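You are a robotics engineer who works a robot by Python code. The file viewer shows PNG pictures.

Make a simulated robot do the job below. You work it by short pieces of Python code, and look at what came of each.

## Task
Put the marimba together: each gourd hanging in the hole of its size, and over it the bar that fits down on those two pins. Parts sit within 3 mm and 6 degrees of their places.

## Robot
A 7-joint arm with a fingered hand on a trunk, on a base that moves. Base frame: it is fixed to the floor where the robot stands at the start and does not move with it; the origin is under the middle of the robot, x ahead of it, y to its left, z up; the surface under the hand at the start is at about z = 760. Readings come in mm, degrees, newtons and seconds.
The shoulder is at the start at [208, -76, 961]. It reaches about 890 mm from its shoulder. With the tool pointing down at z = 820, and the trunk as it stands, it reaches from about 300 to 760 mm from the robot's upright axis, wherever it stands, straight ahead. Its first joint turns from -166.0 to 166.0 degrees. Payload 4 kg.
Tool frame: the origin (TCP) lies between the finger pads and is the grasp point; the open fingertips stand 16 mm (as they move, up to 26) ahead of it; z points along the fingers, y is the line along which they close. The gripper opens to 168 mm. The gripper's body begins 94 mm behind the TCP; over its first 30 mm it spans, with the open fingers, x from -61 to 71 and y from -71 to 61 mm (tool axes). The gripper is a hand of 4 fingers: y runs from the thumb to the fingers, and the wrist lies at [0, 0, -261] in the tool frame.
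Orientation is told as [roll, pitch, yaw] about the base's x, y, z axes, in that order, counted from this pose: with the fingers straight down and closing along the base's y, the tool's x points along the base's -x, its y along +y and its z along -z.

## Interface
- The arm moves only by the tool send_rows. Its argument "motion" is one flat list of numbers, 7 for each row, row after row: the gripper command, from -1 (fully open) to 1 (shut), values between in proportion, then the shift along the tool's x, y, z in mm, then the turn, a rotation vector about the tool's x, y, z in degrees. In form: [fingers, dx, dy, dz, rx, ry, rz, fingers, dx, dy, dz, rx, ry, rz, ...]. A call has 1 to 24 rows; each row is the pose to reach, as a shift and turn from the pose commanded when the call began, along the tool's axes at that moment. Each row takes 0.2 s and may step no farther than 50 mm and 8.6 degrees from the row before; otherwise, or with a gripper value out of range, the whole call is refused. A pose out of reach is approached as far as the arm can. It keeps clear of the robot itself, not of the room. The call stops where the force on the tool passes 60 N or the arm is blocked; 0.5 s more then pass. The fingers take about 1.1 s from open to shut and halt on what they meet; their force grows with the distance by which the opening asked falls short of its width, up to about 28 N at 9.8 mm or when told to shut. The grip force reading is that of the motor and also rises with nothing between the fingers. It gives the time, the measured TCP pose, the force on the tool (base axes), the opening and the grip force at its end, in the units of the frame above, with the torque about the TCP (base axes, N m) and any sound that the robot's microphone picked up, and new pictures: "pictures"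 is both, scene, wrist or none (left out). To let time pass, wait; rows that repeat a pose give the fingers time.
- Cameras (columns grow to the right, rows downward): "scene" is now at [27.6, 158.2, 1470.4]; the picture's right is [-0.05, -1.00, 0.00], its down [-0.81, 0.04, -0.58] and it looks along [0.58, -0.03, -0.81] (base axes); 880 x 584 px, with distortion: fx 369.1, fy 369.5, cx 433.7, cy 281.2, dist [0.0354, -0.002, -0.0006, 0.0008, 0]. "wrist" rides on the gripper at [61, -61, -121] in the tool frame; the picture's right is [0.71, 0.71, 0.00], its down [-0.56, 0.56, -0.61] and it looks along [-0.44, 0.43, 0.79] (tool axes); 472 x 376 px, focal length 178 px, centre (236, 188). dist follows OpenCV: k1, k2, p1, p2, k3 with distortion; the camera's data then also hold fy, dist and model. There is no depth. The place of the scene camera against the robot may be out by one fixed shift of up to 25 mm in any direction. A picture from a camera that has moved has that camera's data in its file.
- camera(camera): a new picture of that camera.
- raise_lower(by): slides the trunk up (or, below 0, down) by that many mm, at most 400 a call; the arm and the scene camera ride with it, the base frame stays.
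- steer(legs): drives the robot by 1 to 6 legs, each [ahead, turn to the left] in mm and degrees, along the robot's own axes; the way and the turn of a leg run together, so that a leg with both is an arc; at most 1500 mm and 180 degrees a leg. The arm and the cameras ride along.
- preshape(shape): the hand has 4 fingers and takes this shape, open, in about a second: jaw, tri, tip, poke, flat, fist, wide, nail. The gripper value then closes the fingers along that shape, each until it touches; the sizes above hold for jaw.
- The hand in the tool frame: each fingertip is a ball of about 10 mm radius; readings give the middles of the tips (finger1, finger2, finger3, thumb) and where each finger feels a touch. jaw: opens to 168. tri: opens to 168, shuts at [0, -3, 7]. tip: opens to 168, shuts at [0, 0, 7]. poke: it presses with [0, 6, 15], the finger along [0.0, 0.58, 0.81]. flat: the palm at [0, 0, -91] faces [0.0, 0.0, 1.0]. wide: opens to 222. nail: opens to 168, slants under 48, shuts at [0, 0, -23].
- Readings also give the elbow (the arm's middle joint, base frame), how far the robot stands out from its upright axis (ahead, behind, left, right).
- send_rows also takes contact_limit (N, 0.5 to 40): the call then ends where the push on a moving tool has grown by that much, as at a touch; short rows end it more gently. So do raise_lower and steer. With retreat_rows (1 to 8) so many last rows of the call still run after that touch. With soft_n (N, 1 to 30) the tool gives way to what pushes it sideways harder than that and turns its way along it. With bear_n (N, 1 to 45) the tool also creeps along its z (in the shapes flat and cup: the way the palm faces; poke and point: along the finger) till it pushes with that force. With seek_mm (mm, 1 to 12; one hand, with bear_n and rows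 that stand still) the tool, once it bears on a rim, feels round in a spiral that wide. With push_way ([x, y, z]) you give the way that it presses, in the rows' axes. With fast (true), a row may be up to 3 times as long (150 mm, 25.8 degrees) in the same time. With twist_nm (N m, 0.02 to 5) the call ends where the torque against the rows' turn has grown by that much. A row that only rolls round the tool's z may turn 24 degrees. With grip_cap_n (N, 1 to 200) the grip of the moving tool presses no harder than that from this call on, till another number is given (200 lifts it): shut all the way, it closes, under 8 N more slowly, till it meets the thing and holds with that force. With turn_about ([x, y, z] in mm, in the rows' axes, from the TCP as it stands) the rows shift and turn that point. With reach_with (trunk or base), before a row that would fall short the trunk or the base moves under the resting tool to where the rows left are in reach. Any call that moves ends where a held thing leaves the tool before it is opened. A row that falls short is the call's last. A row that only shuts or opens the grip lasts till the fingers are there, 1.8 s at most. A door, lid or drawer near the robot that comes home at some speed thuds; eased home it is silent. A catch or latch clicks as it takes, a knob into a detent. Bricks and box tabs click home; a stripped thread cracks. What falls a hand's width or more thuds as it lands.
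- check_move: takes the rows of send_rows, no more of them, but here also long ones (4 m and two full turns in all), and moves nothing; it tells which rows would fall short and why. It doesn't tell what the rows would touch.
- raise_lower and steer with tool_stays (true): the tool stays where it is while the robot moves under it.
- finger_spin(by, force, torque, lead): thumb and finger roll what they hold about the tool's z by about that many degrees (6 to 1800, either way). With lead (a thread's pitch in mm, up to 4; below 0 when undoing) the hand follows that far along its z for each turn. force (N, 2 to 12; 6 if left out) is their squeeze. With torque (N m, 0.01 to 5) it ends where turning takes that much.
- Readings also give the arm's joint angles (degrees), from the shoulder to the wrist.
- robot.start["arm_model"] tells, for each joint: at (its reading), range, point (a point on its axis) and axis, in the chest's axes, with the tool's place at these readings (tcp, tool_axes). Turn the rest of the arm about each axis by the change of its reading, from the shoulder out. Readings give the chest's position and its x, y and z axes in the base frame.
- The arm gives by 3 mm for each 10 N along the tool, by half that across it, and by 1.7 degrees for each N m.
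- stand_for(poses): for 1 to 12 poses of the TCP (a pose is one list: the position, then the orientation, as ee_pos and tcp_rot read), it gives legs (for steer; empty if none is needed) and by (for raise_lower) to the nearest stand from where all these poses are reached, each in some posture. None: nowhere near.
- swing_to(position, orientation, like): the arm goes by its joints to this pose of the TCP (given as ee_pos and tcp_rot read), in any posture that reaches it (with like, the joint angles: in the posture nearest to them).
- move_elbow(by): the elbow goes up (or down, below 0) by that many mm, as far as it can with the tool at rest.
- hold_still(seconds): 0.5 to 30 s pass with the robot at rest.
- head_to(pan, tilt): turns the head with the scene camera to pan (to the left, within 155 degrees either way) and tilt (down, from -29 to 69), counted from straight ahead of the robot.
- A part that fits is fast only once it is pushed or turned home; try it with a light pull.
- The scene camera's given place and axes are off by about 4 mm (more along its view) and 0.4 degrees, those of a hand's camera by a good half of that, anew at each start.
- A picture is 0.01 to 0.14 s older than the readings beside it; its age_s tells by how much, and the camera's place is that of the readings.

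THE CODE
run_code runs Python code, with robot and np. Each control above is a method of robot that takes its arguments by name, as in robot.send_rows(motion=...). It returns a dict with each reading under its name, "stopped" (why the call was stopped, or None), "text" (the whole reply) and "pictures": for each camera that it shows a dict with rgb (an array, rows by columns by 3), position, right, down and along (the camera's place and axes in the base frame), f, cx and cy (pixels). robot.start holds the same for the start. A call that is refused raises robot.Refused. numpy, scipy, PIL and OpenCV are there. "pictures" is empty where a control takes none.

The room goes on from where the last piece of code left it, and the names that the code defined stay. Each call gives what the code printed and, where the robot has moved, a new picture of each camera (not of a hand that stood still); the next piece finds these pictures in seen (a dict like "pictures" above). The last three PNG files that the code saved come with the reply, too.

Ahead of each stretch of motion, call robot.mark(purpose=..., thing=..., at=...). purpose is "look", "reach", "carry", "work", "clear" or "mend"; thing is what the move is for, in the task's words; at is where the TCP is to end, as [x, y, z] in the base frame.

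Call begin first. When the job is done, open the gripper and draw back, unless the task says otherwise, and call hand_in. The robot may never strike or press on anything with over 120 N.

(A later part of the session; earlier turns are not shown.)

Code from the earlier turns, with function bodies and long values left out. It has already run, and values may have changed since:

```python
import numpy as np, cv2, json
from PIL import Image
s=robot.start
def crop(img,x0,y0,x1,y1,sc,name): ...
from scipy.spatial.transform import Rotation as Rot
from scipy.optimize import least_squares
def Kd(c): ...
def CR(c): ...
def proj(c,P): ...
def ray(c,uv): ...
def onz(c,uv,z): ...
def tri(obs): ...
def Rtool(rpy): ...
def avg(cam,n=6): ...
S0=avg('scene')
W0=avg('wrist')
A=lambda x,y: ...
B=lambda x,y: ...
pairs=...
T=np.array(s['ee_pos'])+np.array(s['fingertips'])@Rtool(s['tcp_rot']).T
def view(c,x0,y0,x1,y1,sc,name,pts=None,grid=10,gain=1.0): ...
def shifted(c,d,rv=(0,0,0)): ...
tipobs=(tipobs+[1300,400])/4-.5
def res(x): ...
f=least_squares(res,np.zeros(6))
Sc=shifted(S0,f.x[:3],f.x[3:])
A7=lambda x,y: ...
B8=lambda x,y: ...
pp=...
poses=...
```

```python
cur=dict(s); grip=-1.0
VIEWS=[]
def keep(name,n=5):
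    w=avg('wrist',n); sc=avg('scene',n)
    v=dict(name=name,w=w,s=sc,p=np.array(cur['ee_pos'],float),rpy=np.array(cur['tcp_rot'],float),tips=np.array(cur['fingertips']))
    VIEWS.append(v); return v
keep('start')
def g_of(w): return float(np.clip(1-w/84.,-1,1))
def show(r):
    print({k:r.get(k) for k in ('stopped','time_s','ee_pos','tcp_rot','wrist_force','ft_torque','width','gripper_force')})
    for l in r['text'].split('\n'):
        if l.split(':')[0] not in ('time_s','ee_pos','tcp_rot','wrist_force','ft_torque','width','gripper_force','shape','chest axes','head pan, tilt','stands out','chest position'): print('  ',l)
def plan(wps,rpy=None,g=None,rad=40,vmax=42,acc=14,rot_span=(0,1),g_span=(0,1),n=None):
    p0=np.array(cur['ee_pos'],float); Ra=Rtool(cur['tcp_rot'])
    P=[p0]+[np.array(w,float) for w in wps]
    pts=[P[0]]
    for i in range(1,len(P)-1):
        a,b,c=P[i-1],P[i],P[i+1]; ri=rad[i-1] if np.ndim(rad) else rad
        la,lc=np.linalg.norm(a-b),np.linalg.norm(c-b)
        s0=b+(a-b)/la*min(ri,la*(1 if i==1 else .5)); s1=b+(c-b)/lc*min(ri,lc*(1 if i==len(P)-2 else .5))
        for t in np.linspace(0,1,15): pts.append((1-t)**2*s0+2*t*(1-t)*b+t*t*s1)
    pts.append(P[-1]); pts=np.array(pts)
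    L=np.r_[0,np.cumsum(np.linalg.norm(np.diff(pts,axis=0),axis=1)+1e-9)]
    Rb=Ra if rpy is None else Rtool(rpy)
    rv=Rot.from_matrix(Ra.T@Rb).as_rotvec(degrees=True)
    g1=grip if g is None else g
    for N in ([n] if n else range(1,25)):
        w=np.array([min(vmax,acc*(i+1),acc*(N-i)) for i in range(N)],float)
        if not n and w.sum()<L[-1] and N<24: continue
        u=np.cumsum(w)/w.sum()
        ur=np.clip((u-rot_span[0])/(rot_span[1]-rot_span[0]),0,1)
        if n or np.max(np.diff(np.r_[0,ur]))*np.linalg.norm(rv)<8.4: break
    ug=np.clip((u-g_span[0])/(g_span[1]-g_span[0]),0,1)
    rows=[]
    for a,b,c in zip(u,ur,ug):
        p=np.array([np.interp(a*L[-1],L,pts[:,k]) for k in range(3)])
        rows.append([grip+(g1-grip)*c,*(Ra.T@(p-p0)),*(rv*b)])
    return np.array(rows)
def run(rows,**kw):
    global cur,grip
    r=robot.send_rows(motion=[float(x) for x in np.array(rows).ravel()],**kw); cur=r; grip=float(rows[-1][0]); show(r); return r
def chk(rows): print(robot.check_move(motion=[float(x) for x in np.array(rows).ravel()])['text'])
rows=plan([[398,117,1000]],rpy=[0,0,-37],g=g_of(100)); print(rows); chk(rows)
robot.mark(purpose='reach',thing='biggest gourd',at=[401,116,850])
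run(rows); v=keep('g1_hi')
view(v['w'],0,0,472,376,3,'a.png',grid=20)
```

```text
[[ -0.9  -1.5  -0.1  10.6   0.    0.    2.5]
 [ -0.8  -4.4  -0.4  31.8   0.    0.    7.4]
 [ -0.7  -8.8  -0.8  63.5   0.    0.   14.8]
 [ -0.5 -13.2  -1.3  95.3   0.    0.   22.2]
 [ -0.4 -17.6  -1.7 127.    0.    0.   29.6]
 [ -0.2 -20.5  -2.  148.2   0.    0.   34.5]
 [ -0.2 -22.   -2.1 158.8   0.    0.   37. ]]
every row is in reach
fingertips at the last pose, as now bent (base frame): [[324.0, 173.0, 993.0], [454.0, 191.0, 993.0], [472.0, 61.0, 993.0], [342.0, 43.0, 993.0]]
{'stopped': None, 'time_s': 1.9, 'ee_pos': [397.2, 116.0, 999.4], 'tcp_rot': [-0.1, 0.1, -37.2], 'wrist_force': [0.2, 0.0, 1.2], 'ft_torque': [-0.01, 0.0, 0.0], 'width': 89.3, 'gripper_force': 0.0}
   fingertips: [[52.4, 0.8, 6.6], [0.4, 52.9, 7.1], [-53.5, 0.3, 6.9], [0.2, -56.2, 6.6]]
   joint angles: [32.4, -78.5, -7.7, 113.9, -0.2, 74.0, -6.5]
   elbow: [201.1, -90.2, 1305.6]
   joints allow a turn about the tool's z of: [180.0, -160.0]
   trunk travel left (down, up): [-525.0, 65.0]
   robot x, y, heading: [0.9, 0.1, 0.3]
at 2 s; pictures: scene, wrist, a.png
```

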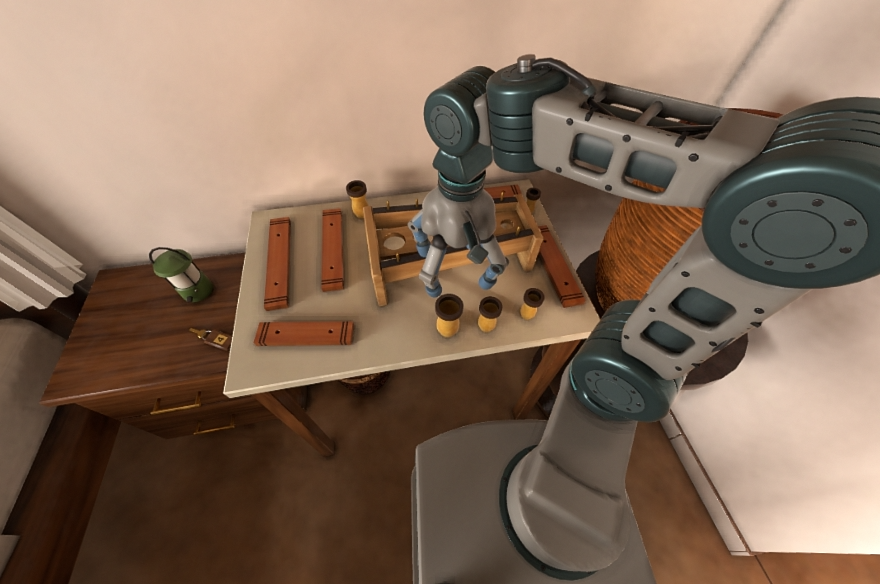

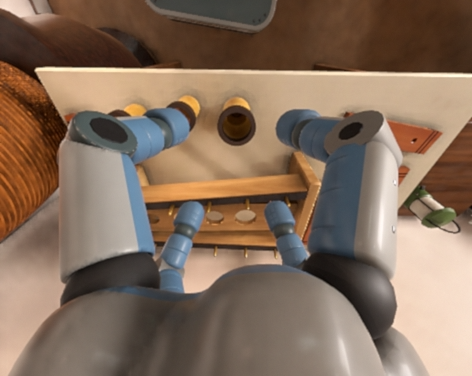

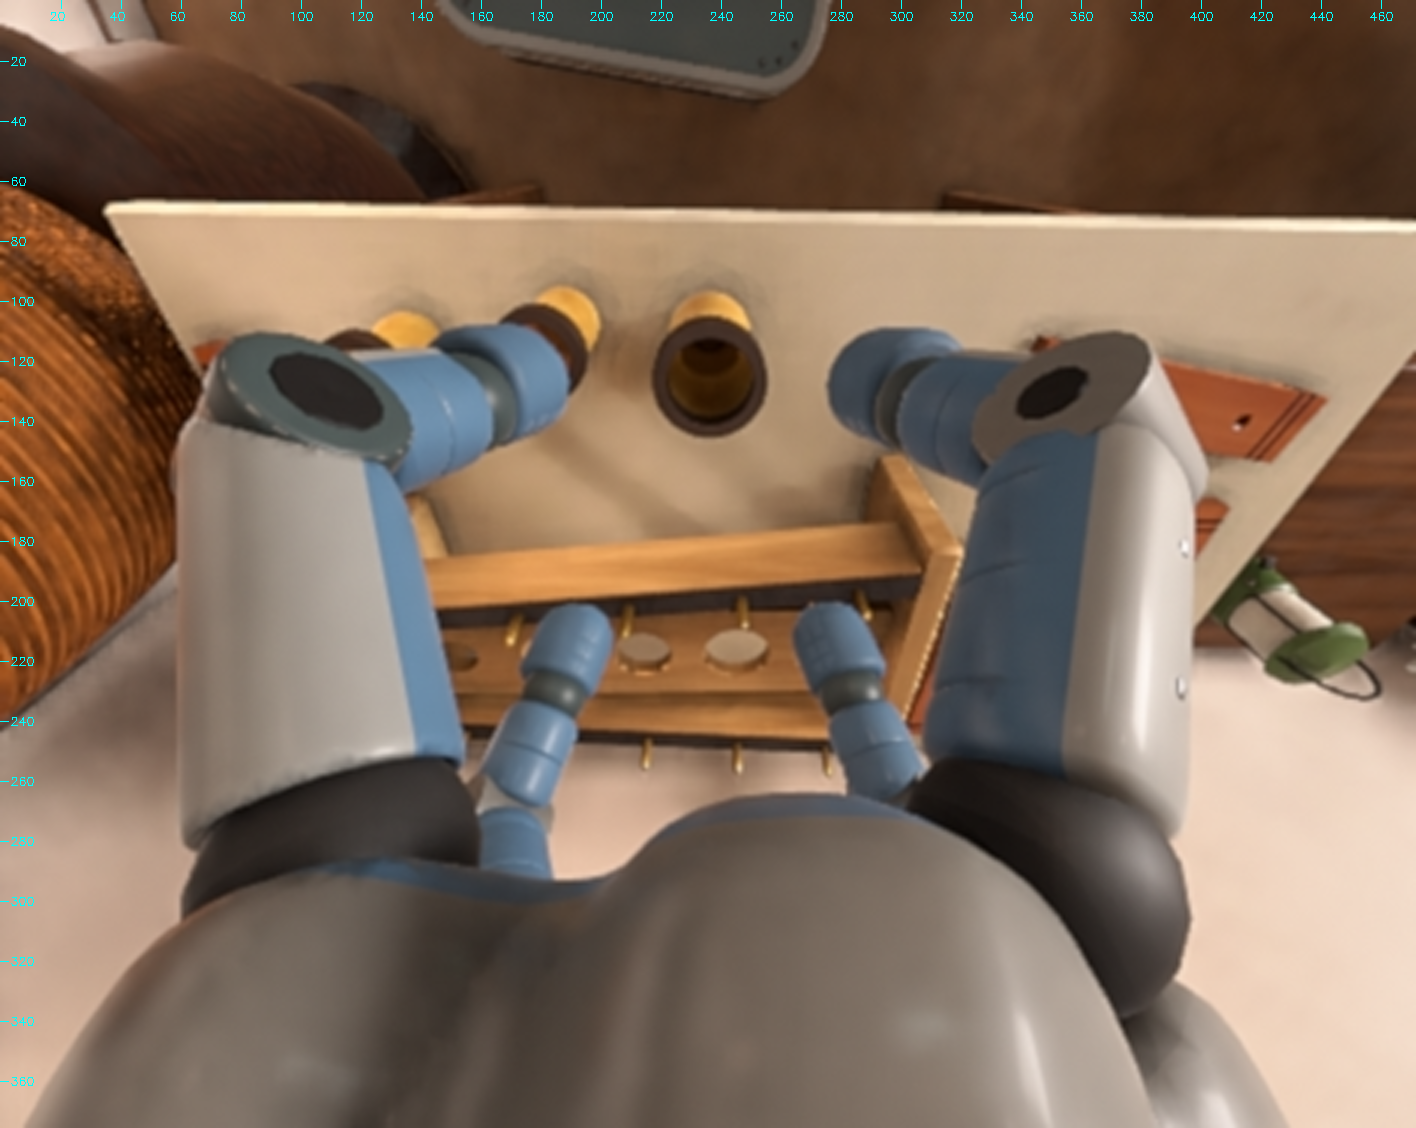

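```python
v=VIEWS[-1]
view(v['w'],140,85,330,270,7,'a.png')
view(v['s'],340,170,600,345,6,'b.png')
print(v['w']['position'],v['w']['right'],v['w']['along'], v['s']['position'])
r=robot.camera(camera='wrist'); print(r['text'])
```

```text
[ 312.2  106.7 1120.8] [-0.1  1.  -0. ] [ 0.6  0.1 -0.8] [  27.7  158.4 1470.4]
taken
at 2 s; pictures: a.png, b.png
```

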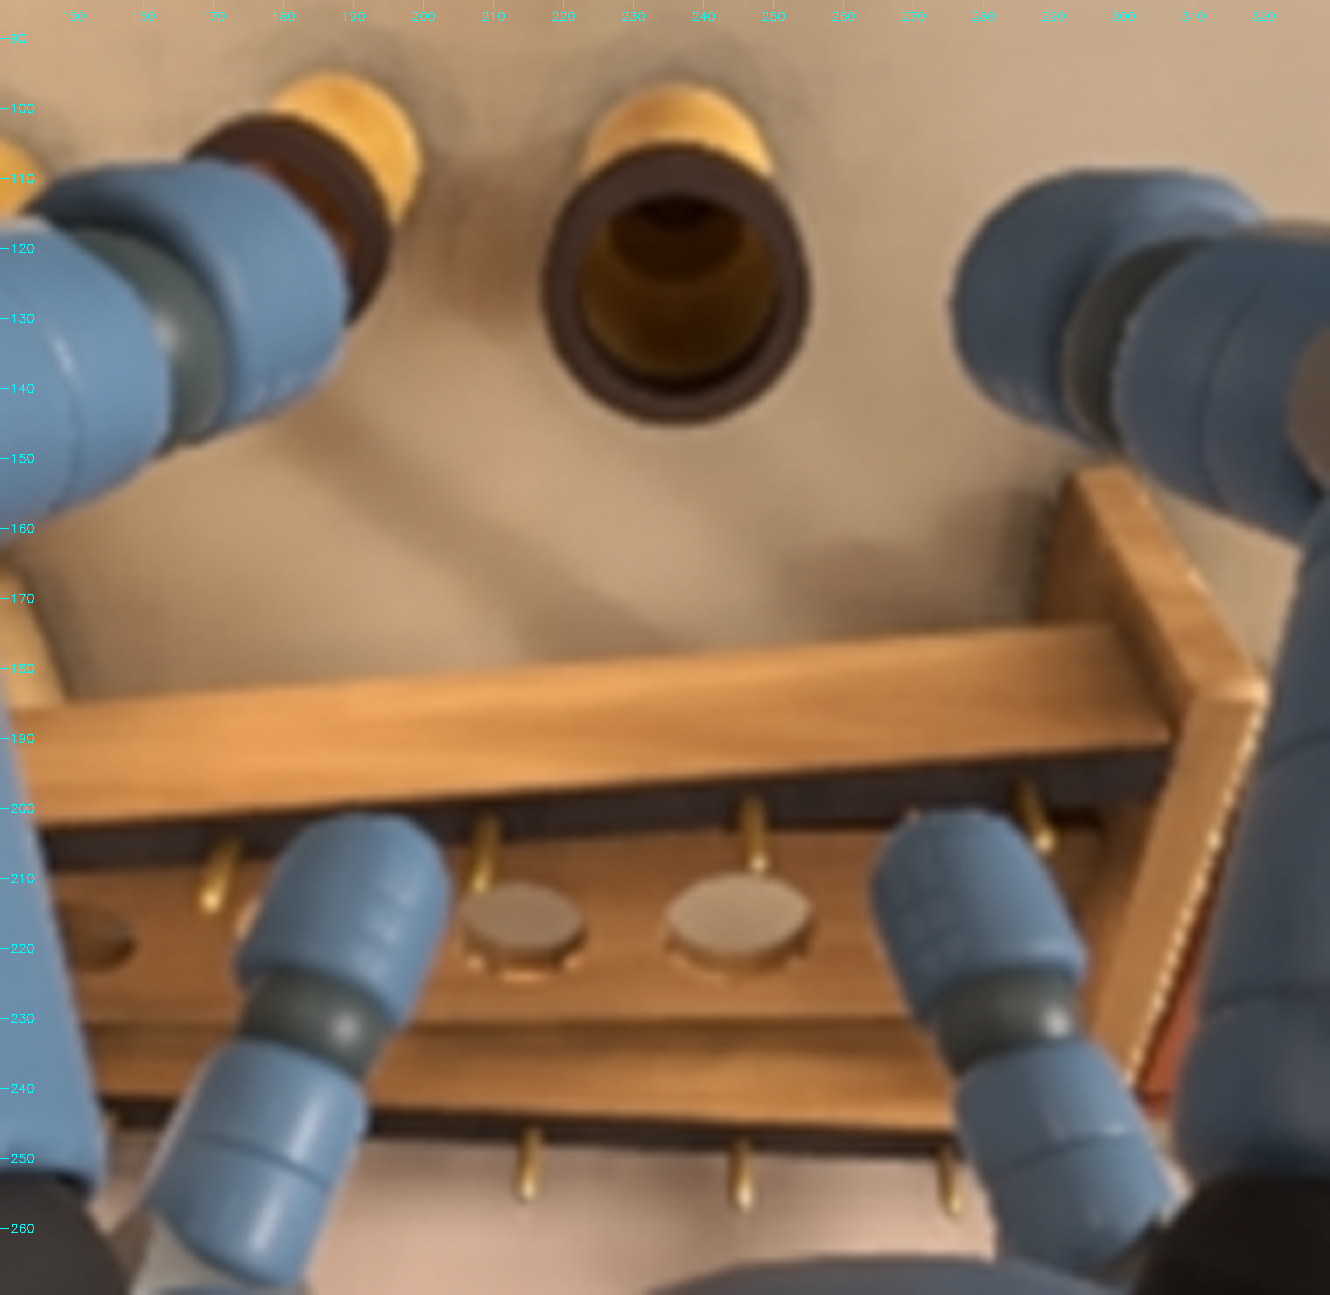

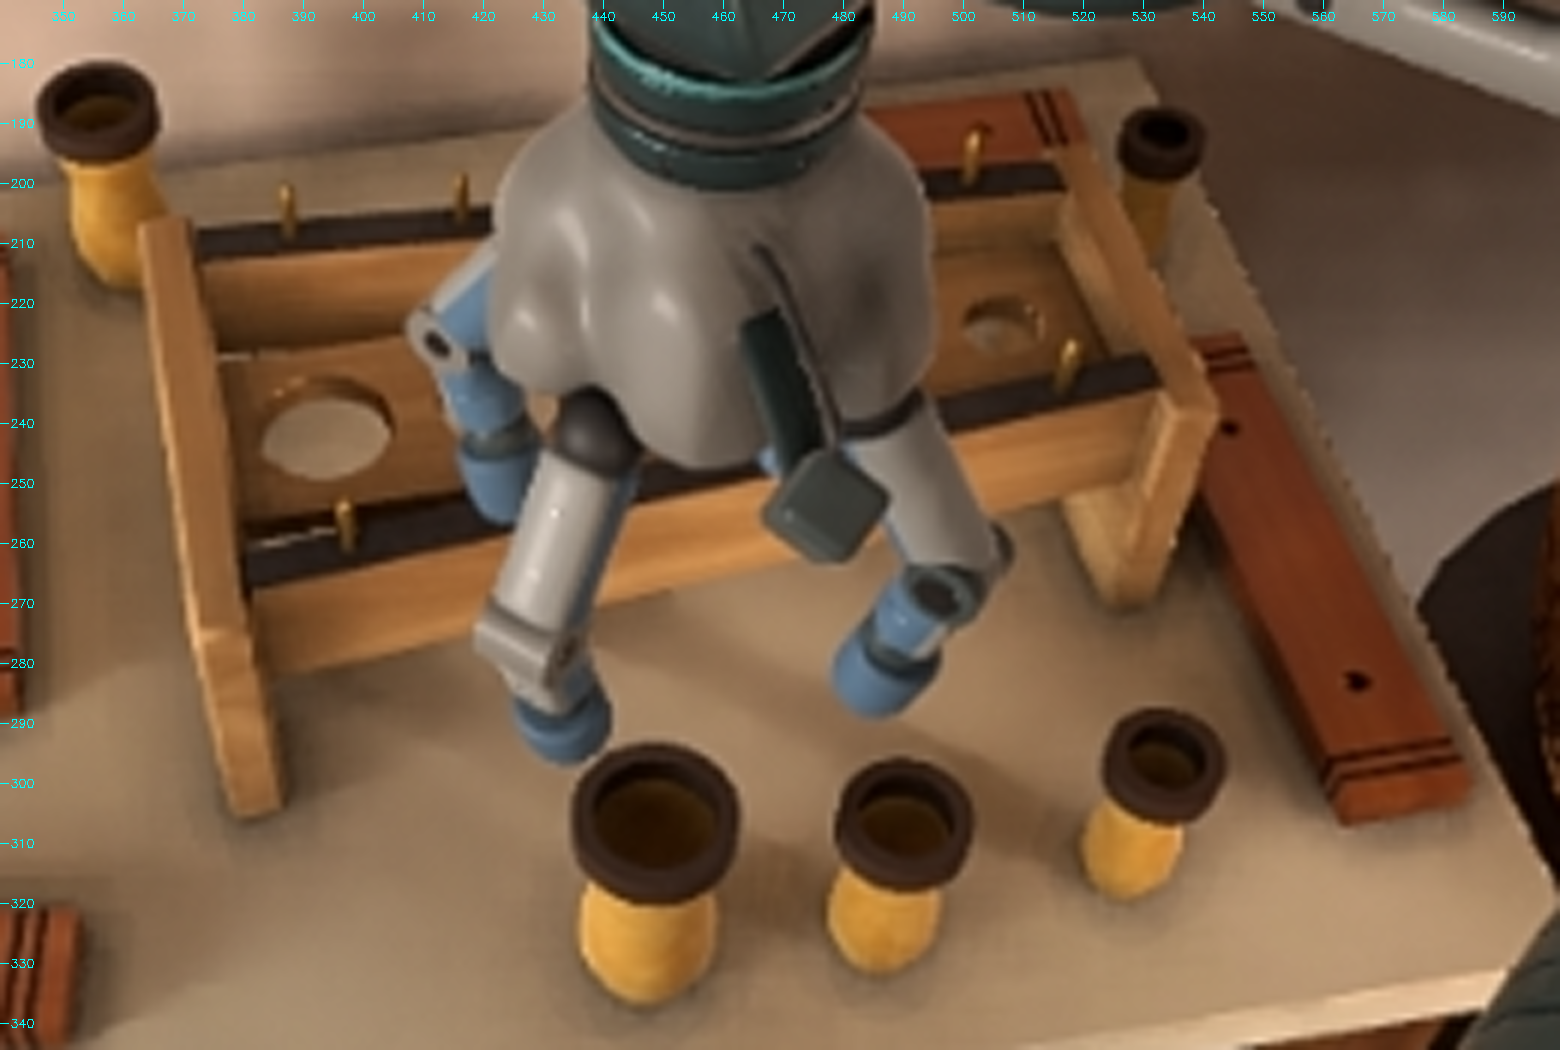

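```python
from scipy.ndimage import map_coordinates, gaussian_filter1d
from scipy.spatial import ConvexHull
np.set_printoptions(suppress=True,precision=2,linewidth=160)
CAL=np.r_[np.zeros(6),f.x]   # wrist t,r (tool frame), scene t,r
def cam(vi,k,cal=None):
    cal=CAL if cal is None else cal
    v=VIEWS[vi] if isinstance(vi,int) else vi
    if k=='w':
        R=Rtool(v['rpy']); return shifted(v['w'],R@cal[:3],R@cal[3:6])
    return shifted(v['s'],cal[6:9],cal[9:12])
def lin(c): return c['rgb'].astype(float)
def edges(c,pts,nrm,fn,half=3.,pol=1,minamp=12):
    img=fn(lin(c)); t=np.arange(-half-1.5,half+1.51,.1); out=[]
    for p,n in zip(pts,nrm):
        tg=np.array([-n[1],n[0]]); pr=0
        for o in(-.5,0,.5):
            q=p[None]+t[:,None]*n[None]+o*tg
            pr=pr+map_coordinates(img,[q[:,1],q[:,0]],order=1,mode='nearest')/3
        g=gaussian_filter1d(pr,6,order=1)*10
        g=np.abs(g) if pol==0 else g*pol
        m=np.abs(t)<=half; i=np.argmax(np.where(m,g,-1e9))
        if g[i]<minamp or abs(t[i])>half-.15: continue
        out.append(p+t[i]*n)
    return np.array(out).reshape(-1,2)
def circ(x,y,z,r,n=60):
    a=np.linspace(0,2*np.pi,n,endpoint=False); return np.c_[x+r*np.cos(a),y+r*np.sin(a),np.full(n,z)]
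def outline(P2,n=48):
    h=P2[ConvexHull(P2).vertices]; h=np.r_[h,h[:1]]; L=np.r_[0,np.cumsum(np.linalg.norm(np.diff(h,axis=0),axis=1))]
    u=np.linspace(0,L[-1],n,endpoint=False); p=np.c_[np.interp(u,L,h[:,0]),np.interp(u,L,h[:,1])]
    tg=np.roll(p,-1,0)-np.roll(p,1,0); nr=np.c_[tg[:,1],-tg[:,0]]; nr/=np.linalg.norm(nr,axis=1,keepdims=True)
    if np.mean(np.sum(nr*(p-p.mean(0)),1))<0: nr=-nr
    return p,nr
def rim_outline(c,g,h=10,n=48):
    return outline(proj(c,np.r_[circ(g[0],g[1],g[2],g[3]),circ(g[0],g[1],g[2]-h,g[3])]),n)
def rim_res(c,uv,g,h):
    a=onz(c,uv,g[2])[:,:2]-g[:2]; b=onz(c,uv,g[2]-h)[:,:2]-g[:2]; d=b-a
    t=np.clip(-np.sum(a*d,1)/(np.sum(d*d,1)+1e-9),0,1)
    return (np.linalg.norm(a+t[:,None]*d,axis=1)-g[3])*c['f']/np.linalg.norm(c['position']-g[:3])
red=lambda im:im[...,0]
G={'g1':np.array([401,116,860,27.7]),'g2':np.array([405,31,845,23.4]),'g3':np.array([432,-66,833,21.6]),'g4':np.array([764,319,857,25.3]),'g5':np.array([764,-145,820,19.])}
G['g5'][:3]=onz(cam(1,'s'),[(533,191.5)],825)[0]
RIM={}
def grab_rim(n,vi,k,half=2.5,sel=None):
    c=cam(vi,k); p,nr=rim_outline(c,G[n],RH)
    if sel is not None: m=sel(p); p,nr=p[m],nr[m]
    e=edges(c,p,nr,red,half); RIM[(n,vi,k)]=e; return e
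RH=10
for n,vi,k in [('g1',0,'s'),('g2',0,'s'),('g3',0,'s'),('g4',0,'s'),('g5',1,'s'),('g1',0,'w'),('g2',0,'w'),('g3',0,'w'),('g4',0,'w'),('g1',1,'w')]:
    print(n,vi,k,len(grab_rim(n,vi,k)))
C7=lambda x,y:((x+.5)/7-.5+140,(y+.5)/7-.5+85)
D6=lambda x,y:((x+.5)/6-.5+340,(y+.5)/6-.5+170)
OBS=[]
for k,(a,b) in {**pairs,**pp}.items():
    if k[0] in 'gh' or 'bot' in k: continue
    OBS+=[(k,0,'s',a,.6),(k,0,'w',b,.6)]
OBS+=[('n1top',1,'w',C7(1045,840),.5),('n2top',1,'w',C7(759,860),.5),('n3top',1,'w',C7(480,884),.5),('n4top',1,'w',C7(211,902),.5),
('f2top',1,'w',C7(743,1200),.5),('f3top',1,'w',C7(527,1191),.5),('f1top',1,'w',C7(955,1208),.5),('f1top',1,'s',D6(287,191),.6),('f1top',0,'w',B8(700,962),.6),
('endtop_near',1,'w',C7(1268,690),.8),('barFront_l',1,'w',(1242.5/3-.5,422.5/3-.5),.6),
('tabFR',1,'w',(105/3-.5,208/3-.5),1.),('tabFR',1,'s',(600.5,333),1.5)]
PT={}
def solve(verbose=True,fixcal=False):
    global CAL,RH
    names=sorted({o[0] for o in OBS}); names=[n for n in names if sum(o[0]==n for o in OBS)>1]
    for n in names:
        if n not in PT: PT[n]=tri([(cam(o[1],o[2]),o[3]) for o in OBS if o[0]==n])[0]
    gn=sorted({k[0] for k in RIM})
    x0=np.r_[CAL,RH,np.concatenate([PT[n] for n in names]),np.concatenate([G[n] for n in gn])]
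    def res(x,det=False):
        cal=x[:12]; cams={}
        def C(vi,k):
            if (vi,k) not in cams: cams[(vi,k)]=cam(vi,k,cal)
            return cams[(vi,k)]
        P={n:x[13+3*i:16+3*i] for i,n in enumerate(names)}; o0=13+3*len(names)
        GG={n:x[o0+4*i:o0+4*i+4] for i,n in enumerate(gn)}
        r=[];D={}
        for n,vi,k,uv,sg in OBS:
            if n in P: e=proj(C(vi,k),P[n])[0]-uv; r.append(e/sg); D[(n,vi,k)]=e
        for (n,vi,k),e in RIM.items():
            if len(e): q=rim_res(C(vi,k),e,GG[n],x[12]); r.append(q/.6); D[('rim',n,vi,k)]=np.array([q.mean(),q.std()])
        r.append((proj(C(0,'s'),T)-tipobs).ravel()/2.)
        r+= [cal[:3]/3,cal[3:6]/.3,cal[6:9]/15,cal[9:12]/.4,[(x[12]-10)/3]]
        if 'g5' in GG: r.append([(GG['g5'][2]-822)/5])
        if det: return D,P,GG
        return np.concatenate(r)
    F=least_squares(res,x0,loss='soft_l1'); D,P,GG=res(F.x,True)
    CAL=F.x[:12].copy(); RH=F.x[12]; PT.update(P); G.update(GG)
    if verbose:
        print('cal',CAL,'RH',RH)
        for n in names: print(n,P[n])
        for n in gn: print(n,GG[n])
        print({k:np.round(e,1).tolist() for k,e in D.items() if np.abs(e).max()>.7})
solve(False)
for key in list(RIM): grab_rim(*key,half=1.5)
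solve()
```

```text
g1 0 s 48
g2 0 s 48
g3 0 s 48
g4 0 s 48
g5 1 s 47
g1 0 w 48
g2 0 w 48
g3 0 w 48
g4 0 w 48
g1 1 w 48
cal [-2.18  1.85  4.84 -0.44  0.07  0.04 -1.79 12.86  2.51 -0.12 -0.16  0.03] RH 12.508121571568239
barFront_l [409.9  476.97 780.7 ]
barFront_r [403.15 365.67 783.02]
barL2_far [716.07 397.76 780.27]
barL2_near [574.93 382.71 779.29]
barL_near [535.25 504.49 779.05]
barR_near [ 498.33 -158.27  782.13]
endtop_far [675.13 299.95 872.28]
endtop_near [467.93 267.85 883.55]
f1top [652.6  239.84 907.82]
f2top [655.8  174.66 907.69]
f3top [660.4  109.8  906.89]
n1top [498.83 217.47 908.41]
n2top [517.88 154.72 904.09]
n3top [529.91  90.71 907.75]
n4top [545.45  27.11 906.86]
tabFR [ 383.03 -205.52  773.35]
tablecorner [797.08 623.8  756.73]
g1 [402.41 120.17 865.06  27.09]
g2 [407.11  35.97 848.71  22.23]
g3 [431.15 -57.89 840.51  19.81]
g4 [768.49 325.78 855.95  24.17]
g5 [ 764.14 -130.89  821.44   17.45]
{('n1top', 0, 'w'): [2.6, 0.4], ('f1top', 0, 'w'): [-0.0, -0.8], ('tabFR', 1, 's'): [0.9, -4.0]}
at 2 s; pictures: none, as the robot has not moved
```

```python
OBS=[o for o in OBS if o[0]!='tabFR' and not(o[0]=='n1top' and o[1]==0 and o[2]=='w')]
solve(False); print(G['g1'],CAL)
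rows=plan([[G['g1'][0],G['g1'][1],868]],rpy=[0,0,-37],g=g_of(92),acc=12,vmax=36); chk(rows)
run(rows); v=keep('g1_at')
c=cam(2,'w'); p,_=rim_outline(c,G['g1'],RH)
view(v['w'],130,80,340,290,6,'a.png',pts=p)
view(v['s'],390,250,540,350,8,'b.png')
```

```text
[402.67 120.2  863.8   27.21] [-1.86  1.79  4.83 -0.42  0.02  0.02 -2.71 12.92  3.5  -0.09 -0.15  0.  ]
every row is in reach
fingertips at the last pose, as now bent (base frame): [[358.0, 155.0, 861.0], [438.0, 167.0, 861.0], [449.0, 87.0, 862.0], [369.0, 75.0, 861.0]]
{'stopped': None, 'time_s': 3.7, 'ee_pos': [407.5, 119.4, 873.3], 'tcp_rot': [0.2, -1.6, -36.8], 'wrist_force': [1.0, -0.8, 13.7], 'ft_torque': [-0.5, -0.64, 0.01], 'width': 93.3, 'gripper_force': 0.1}
   fingertips: [[55.5, 0.0, 6.6], [-0.7, 56.3, 5.5], [-59.4, -0.3, 6.0], [0.2, -56.0, 6.3]]
   touch: [-, -, [-58.1, 0.4, 13.7], -]
   joint angles: [31.9, -79.2, 4.3, 128.0, 2.3, 47.3, -7.6]
   elbow: [239.1, -45.9, 1299.7]
   joints allow a turn about the tool's z of: [180.0, -160.0]
   trunk travel left (down, up): [-525.0, 65.0]
   robot x, y, heading: [0.9, 0.1, 0.3]
at 4 s; pictures: scene, wrist, a.png, b.png
```

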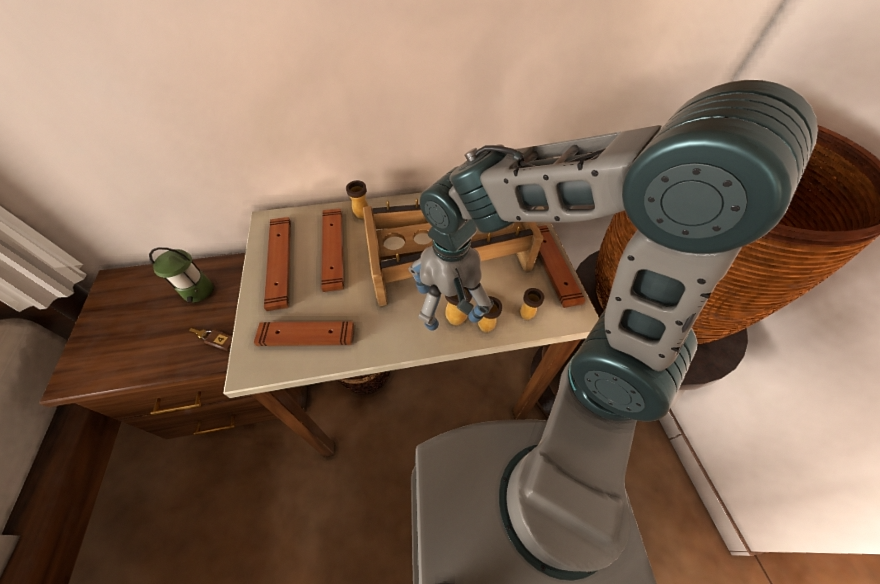

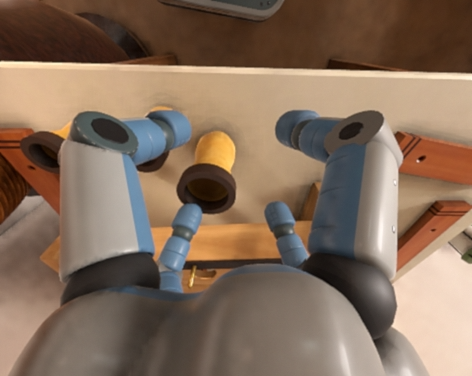

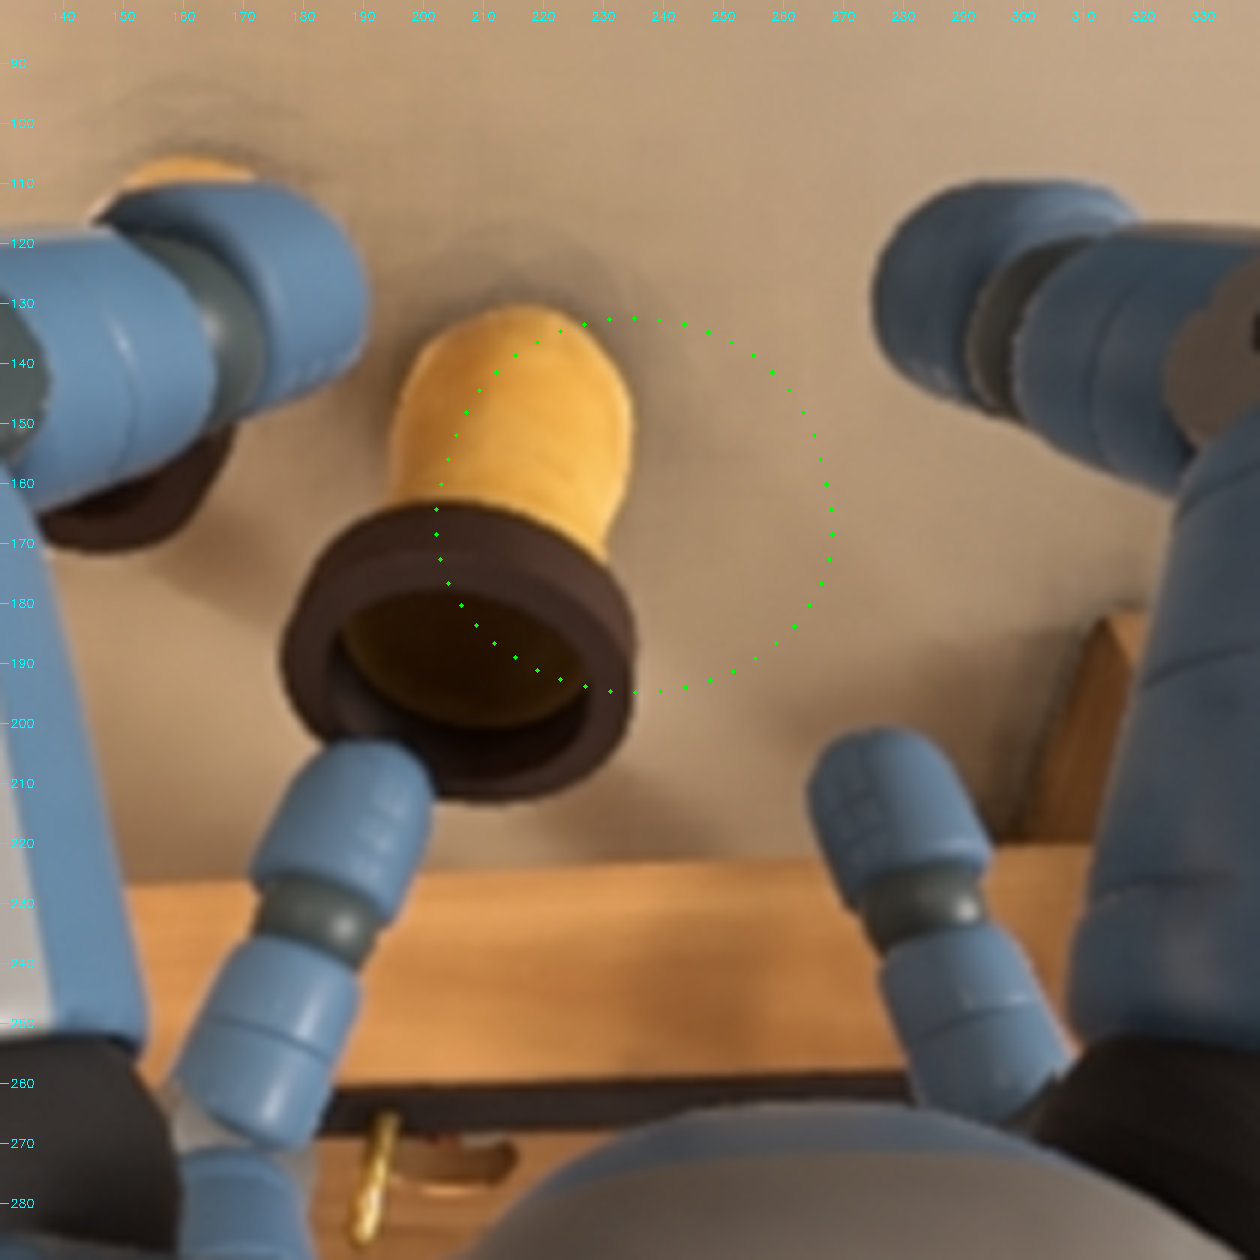

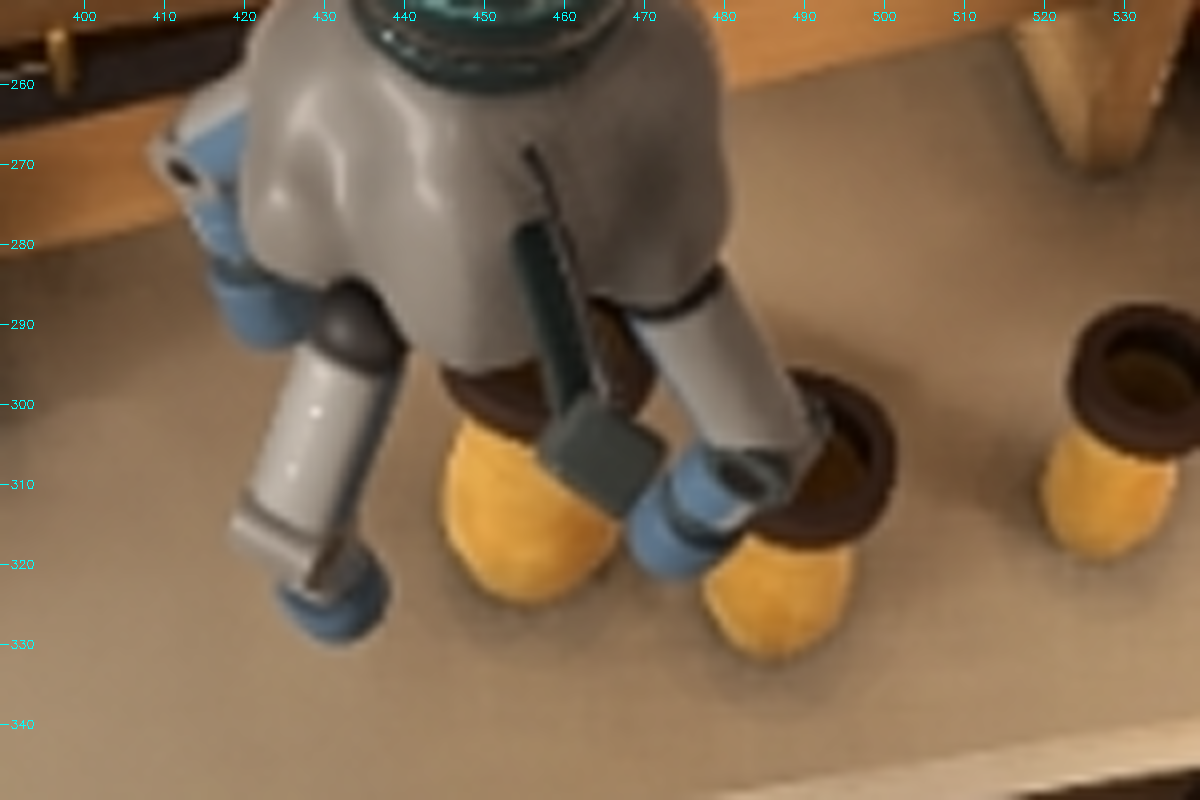

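```python
robot.mark(purpose='mend',thing='biggest gourd',at=[403,120,898])
rows=np.array([[grip,0,0,-d,0,0,0] for d in (3,8,15,24,30)])
run(rows); v=keep('g1_up')
view(v['w'],130,80,340,290,6,'a.png')
view(v['s'],390,250,540,350,8,'b.png')
```

```text
{'stopped': None, 'time_s': 5.1, 'ee_pos': [404.0, 120.1, 899.8], 'tcp_rot': [0.0, -0.4, -36.5], 'wrist_force': [0.4, 0.0, 0.1], 'ft_torque': [0.01, 0.0, -0.01], 'width': 92.3, 'gripper_force': 0.1}
   fingertips: [[55.5, 0.0, 6.6], [-0.7, 56.3, 5.5], [-55.0, -0.3, 7.0], [0.2, -56.0, 6.3]]
   joint angles: [32.0, -78.3, 0.9, 125.8, 0.5, 53.2, -7.6]
   elbow: [228.2, -58.6, 1301.6]
   joints allow a turn about the tool's z of: [180.0, -160.0]
   trunk travel left (down, up): [-525.0, 65.0]
   robot x, y, heading: [0.9, 0.1, 0.3]
at 5 s; pictures: scene, wrist, a.png, b.png
```

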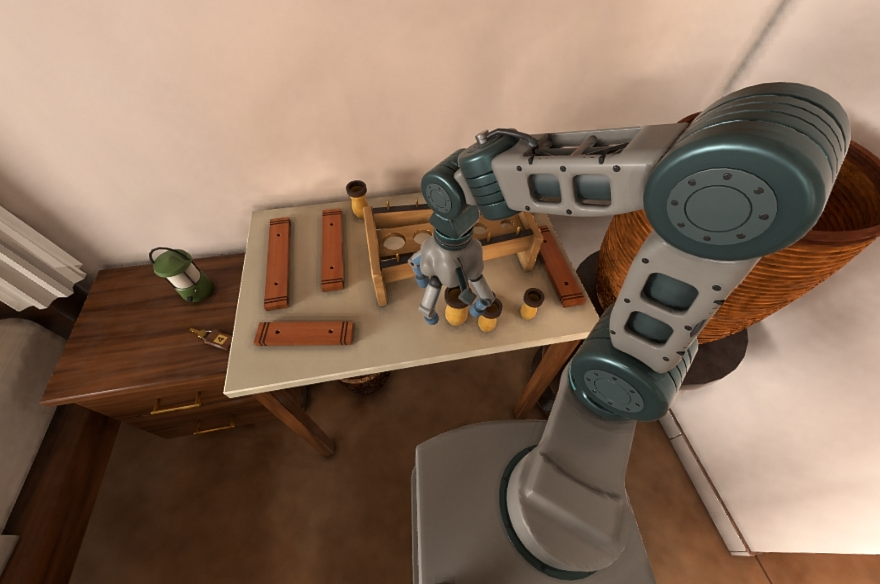

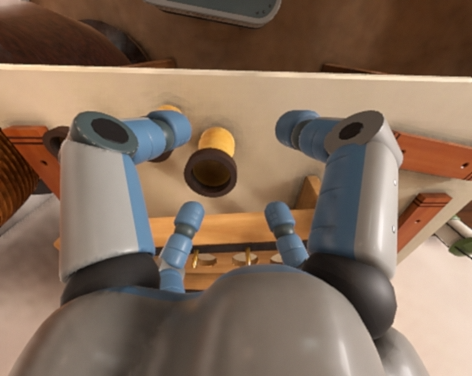

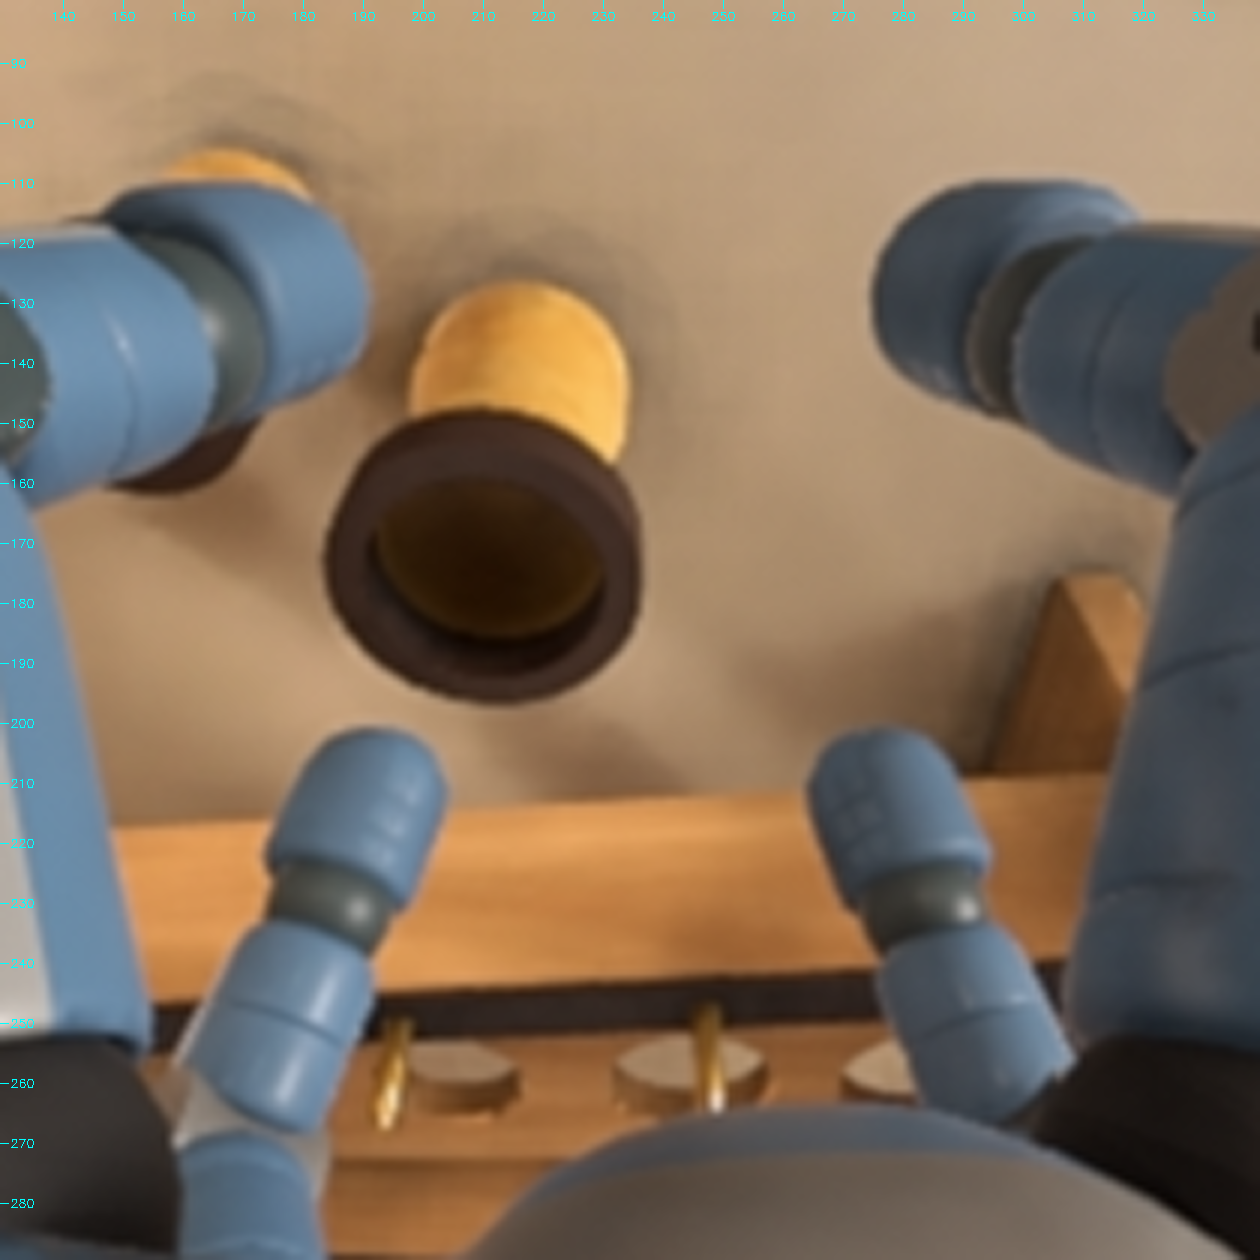

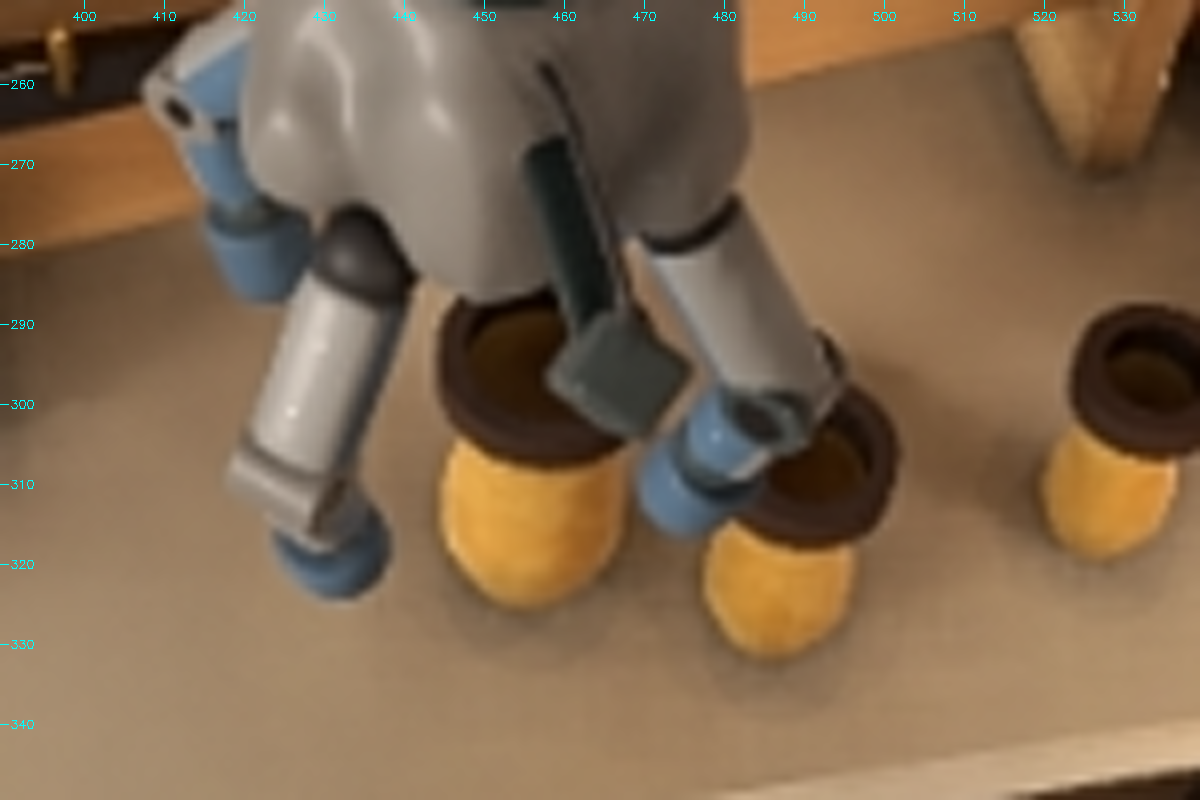

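```python
vi=len(VIEWS)-1
G['g1b']=G['g1'].copy(); G['g1b'][:3]=onz(cam(vi,'w'),[(210.5,176)],G['g1'][2])[0]; print(G['g1b'])
for it in range(2):
    grab_rim('g1b',vi,'w',half=3 if it==0 else 1.5)
    grab_rim('g1b',vi,'s',half=2.5 if it==0 else 1.5,sel=lambda p:((p[:,0]<452)&(p[:,1]>289))|((p[:,1]>304)&(p[:,0]<465)))
    solve(it==1)
view(VIEWS[vi]['w'],170,120,260,210,10,'a.png',pts=rim_outline(cam(vi,'w'),G['g1b'],RH)[0])
view(VIEWS[vi]['s'],430,270,510,340,10,'b.png',pts=rim_outline(cam(vi,'s'),G['g1b'],RH)[0])
```

```text
[426.07  99.04 863.8   27.21]
cal [-2.87  2.86  5.53 -0.11  0.03  0.02 -3.05 14.3   5.01 -0.25 -0.03 -0.  ] RH 12.56449683934539
barFront_l [411.11 479.77 774.11]
barFront_r [405.36 367.81 774.94]
barL2_far [721.74 400.01 772.24]
barL2_near [579.12 384.91 771.2 ]
barL_near [539.24 508.43 770.33]
barR_near [ 502.78 -164.08  773.53]
endtop_far [679.5  301.05 866.63]
endtop_near [470.   268.71 878.92]
f1top [655.81 240.29 903.75]
f2top [658.81 174.53 904.06]
f3top [663.35 109.17 903.6 ]
n1top [499.39 217.63 906.38]
n2top [519.89 154.42 900.77]
n3top [532.12  89.93 904.69]
n4top [547.71  25.85 904.1 ]
tablecorner [804.24 629.   747.18]
g1 [404.25 119.46 859.64  27.48]
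g1b [432.21  98.07 857.34  28.04]
g2 [409.21  34.12 842.72  22.52]
g3 [433.89 -61.22 833.93  20.12]
g4 [773.85 327.06 849.83  24.43]
g5 [ 763.06 -132.04  821.42   17.47]
{('f1top', 0, 'w'): [0.0, -0.7]}
at 5 s; pictures: a.png, b.png
```

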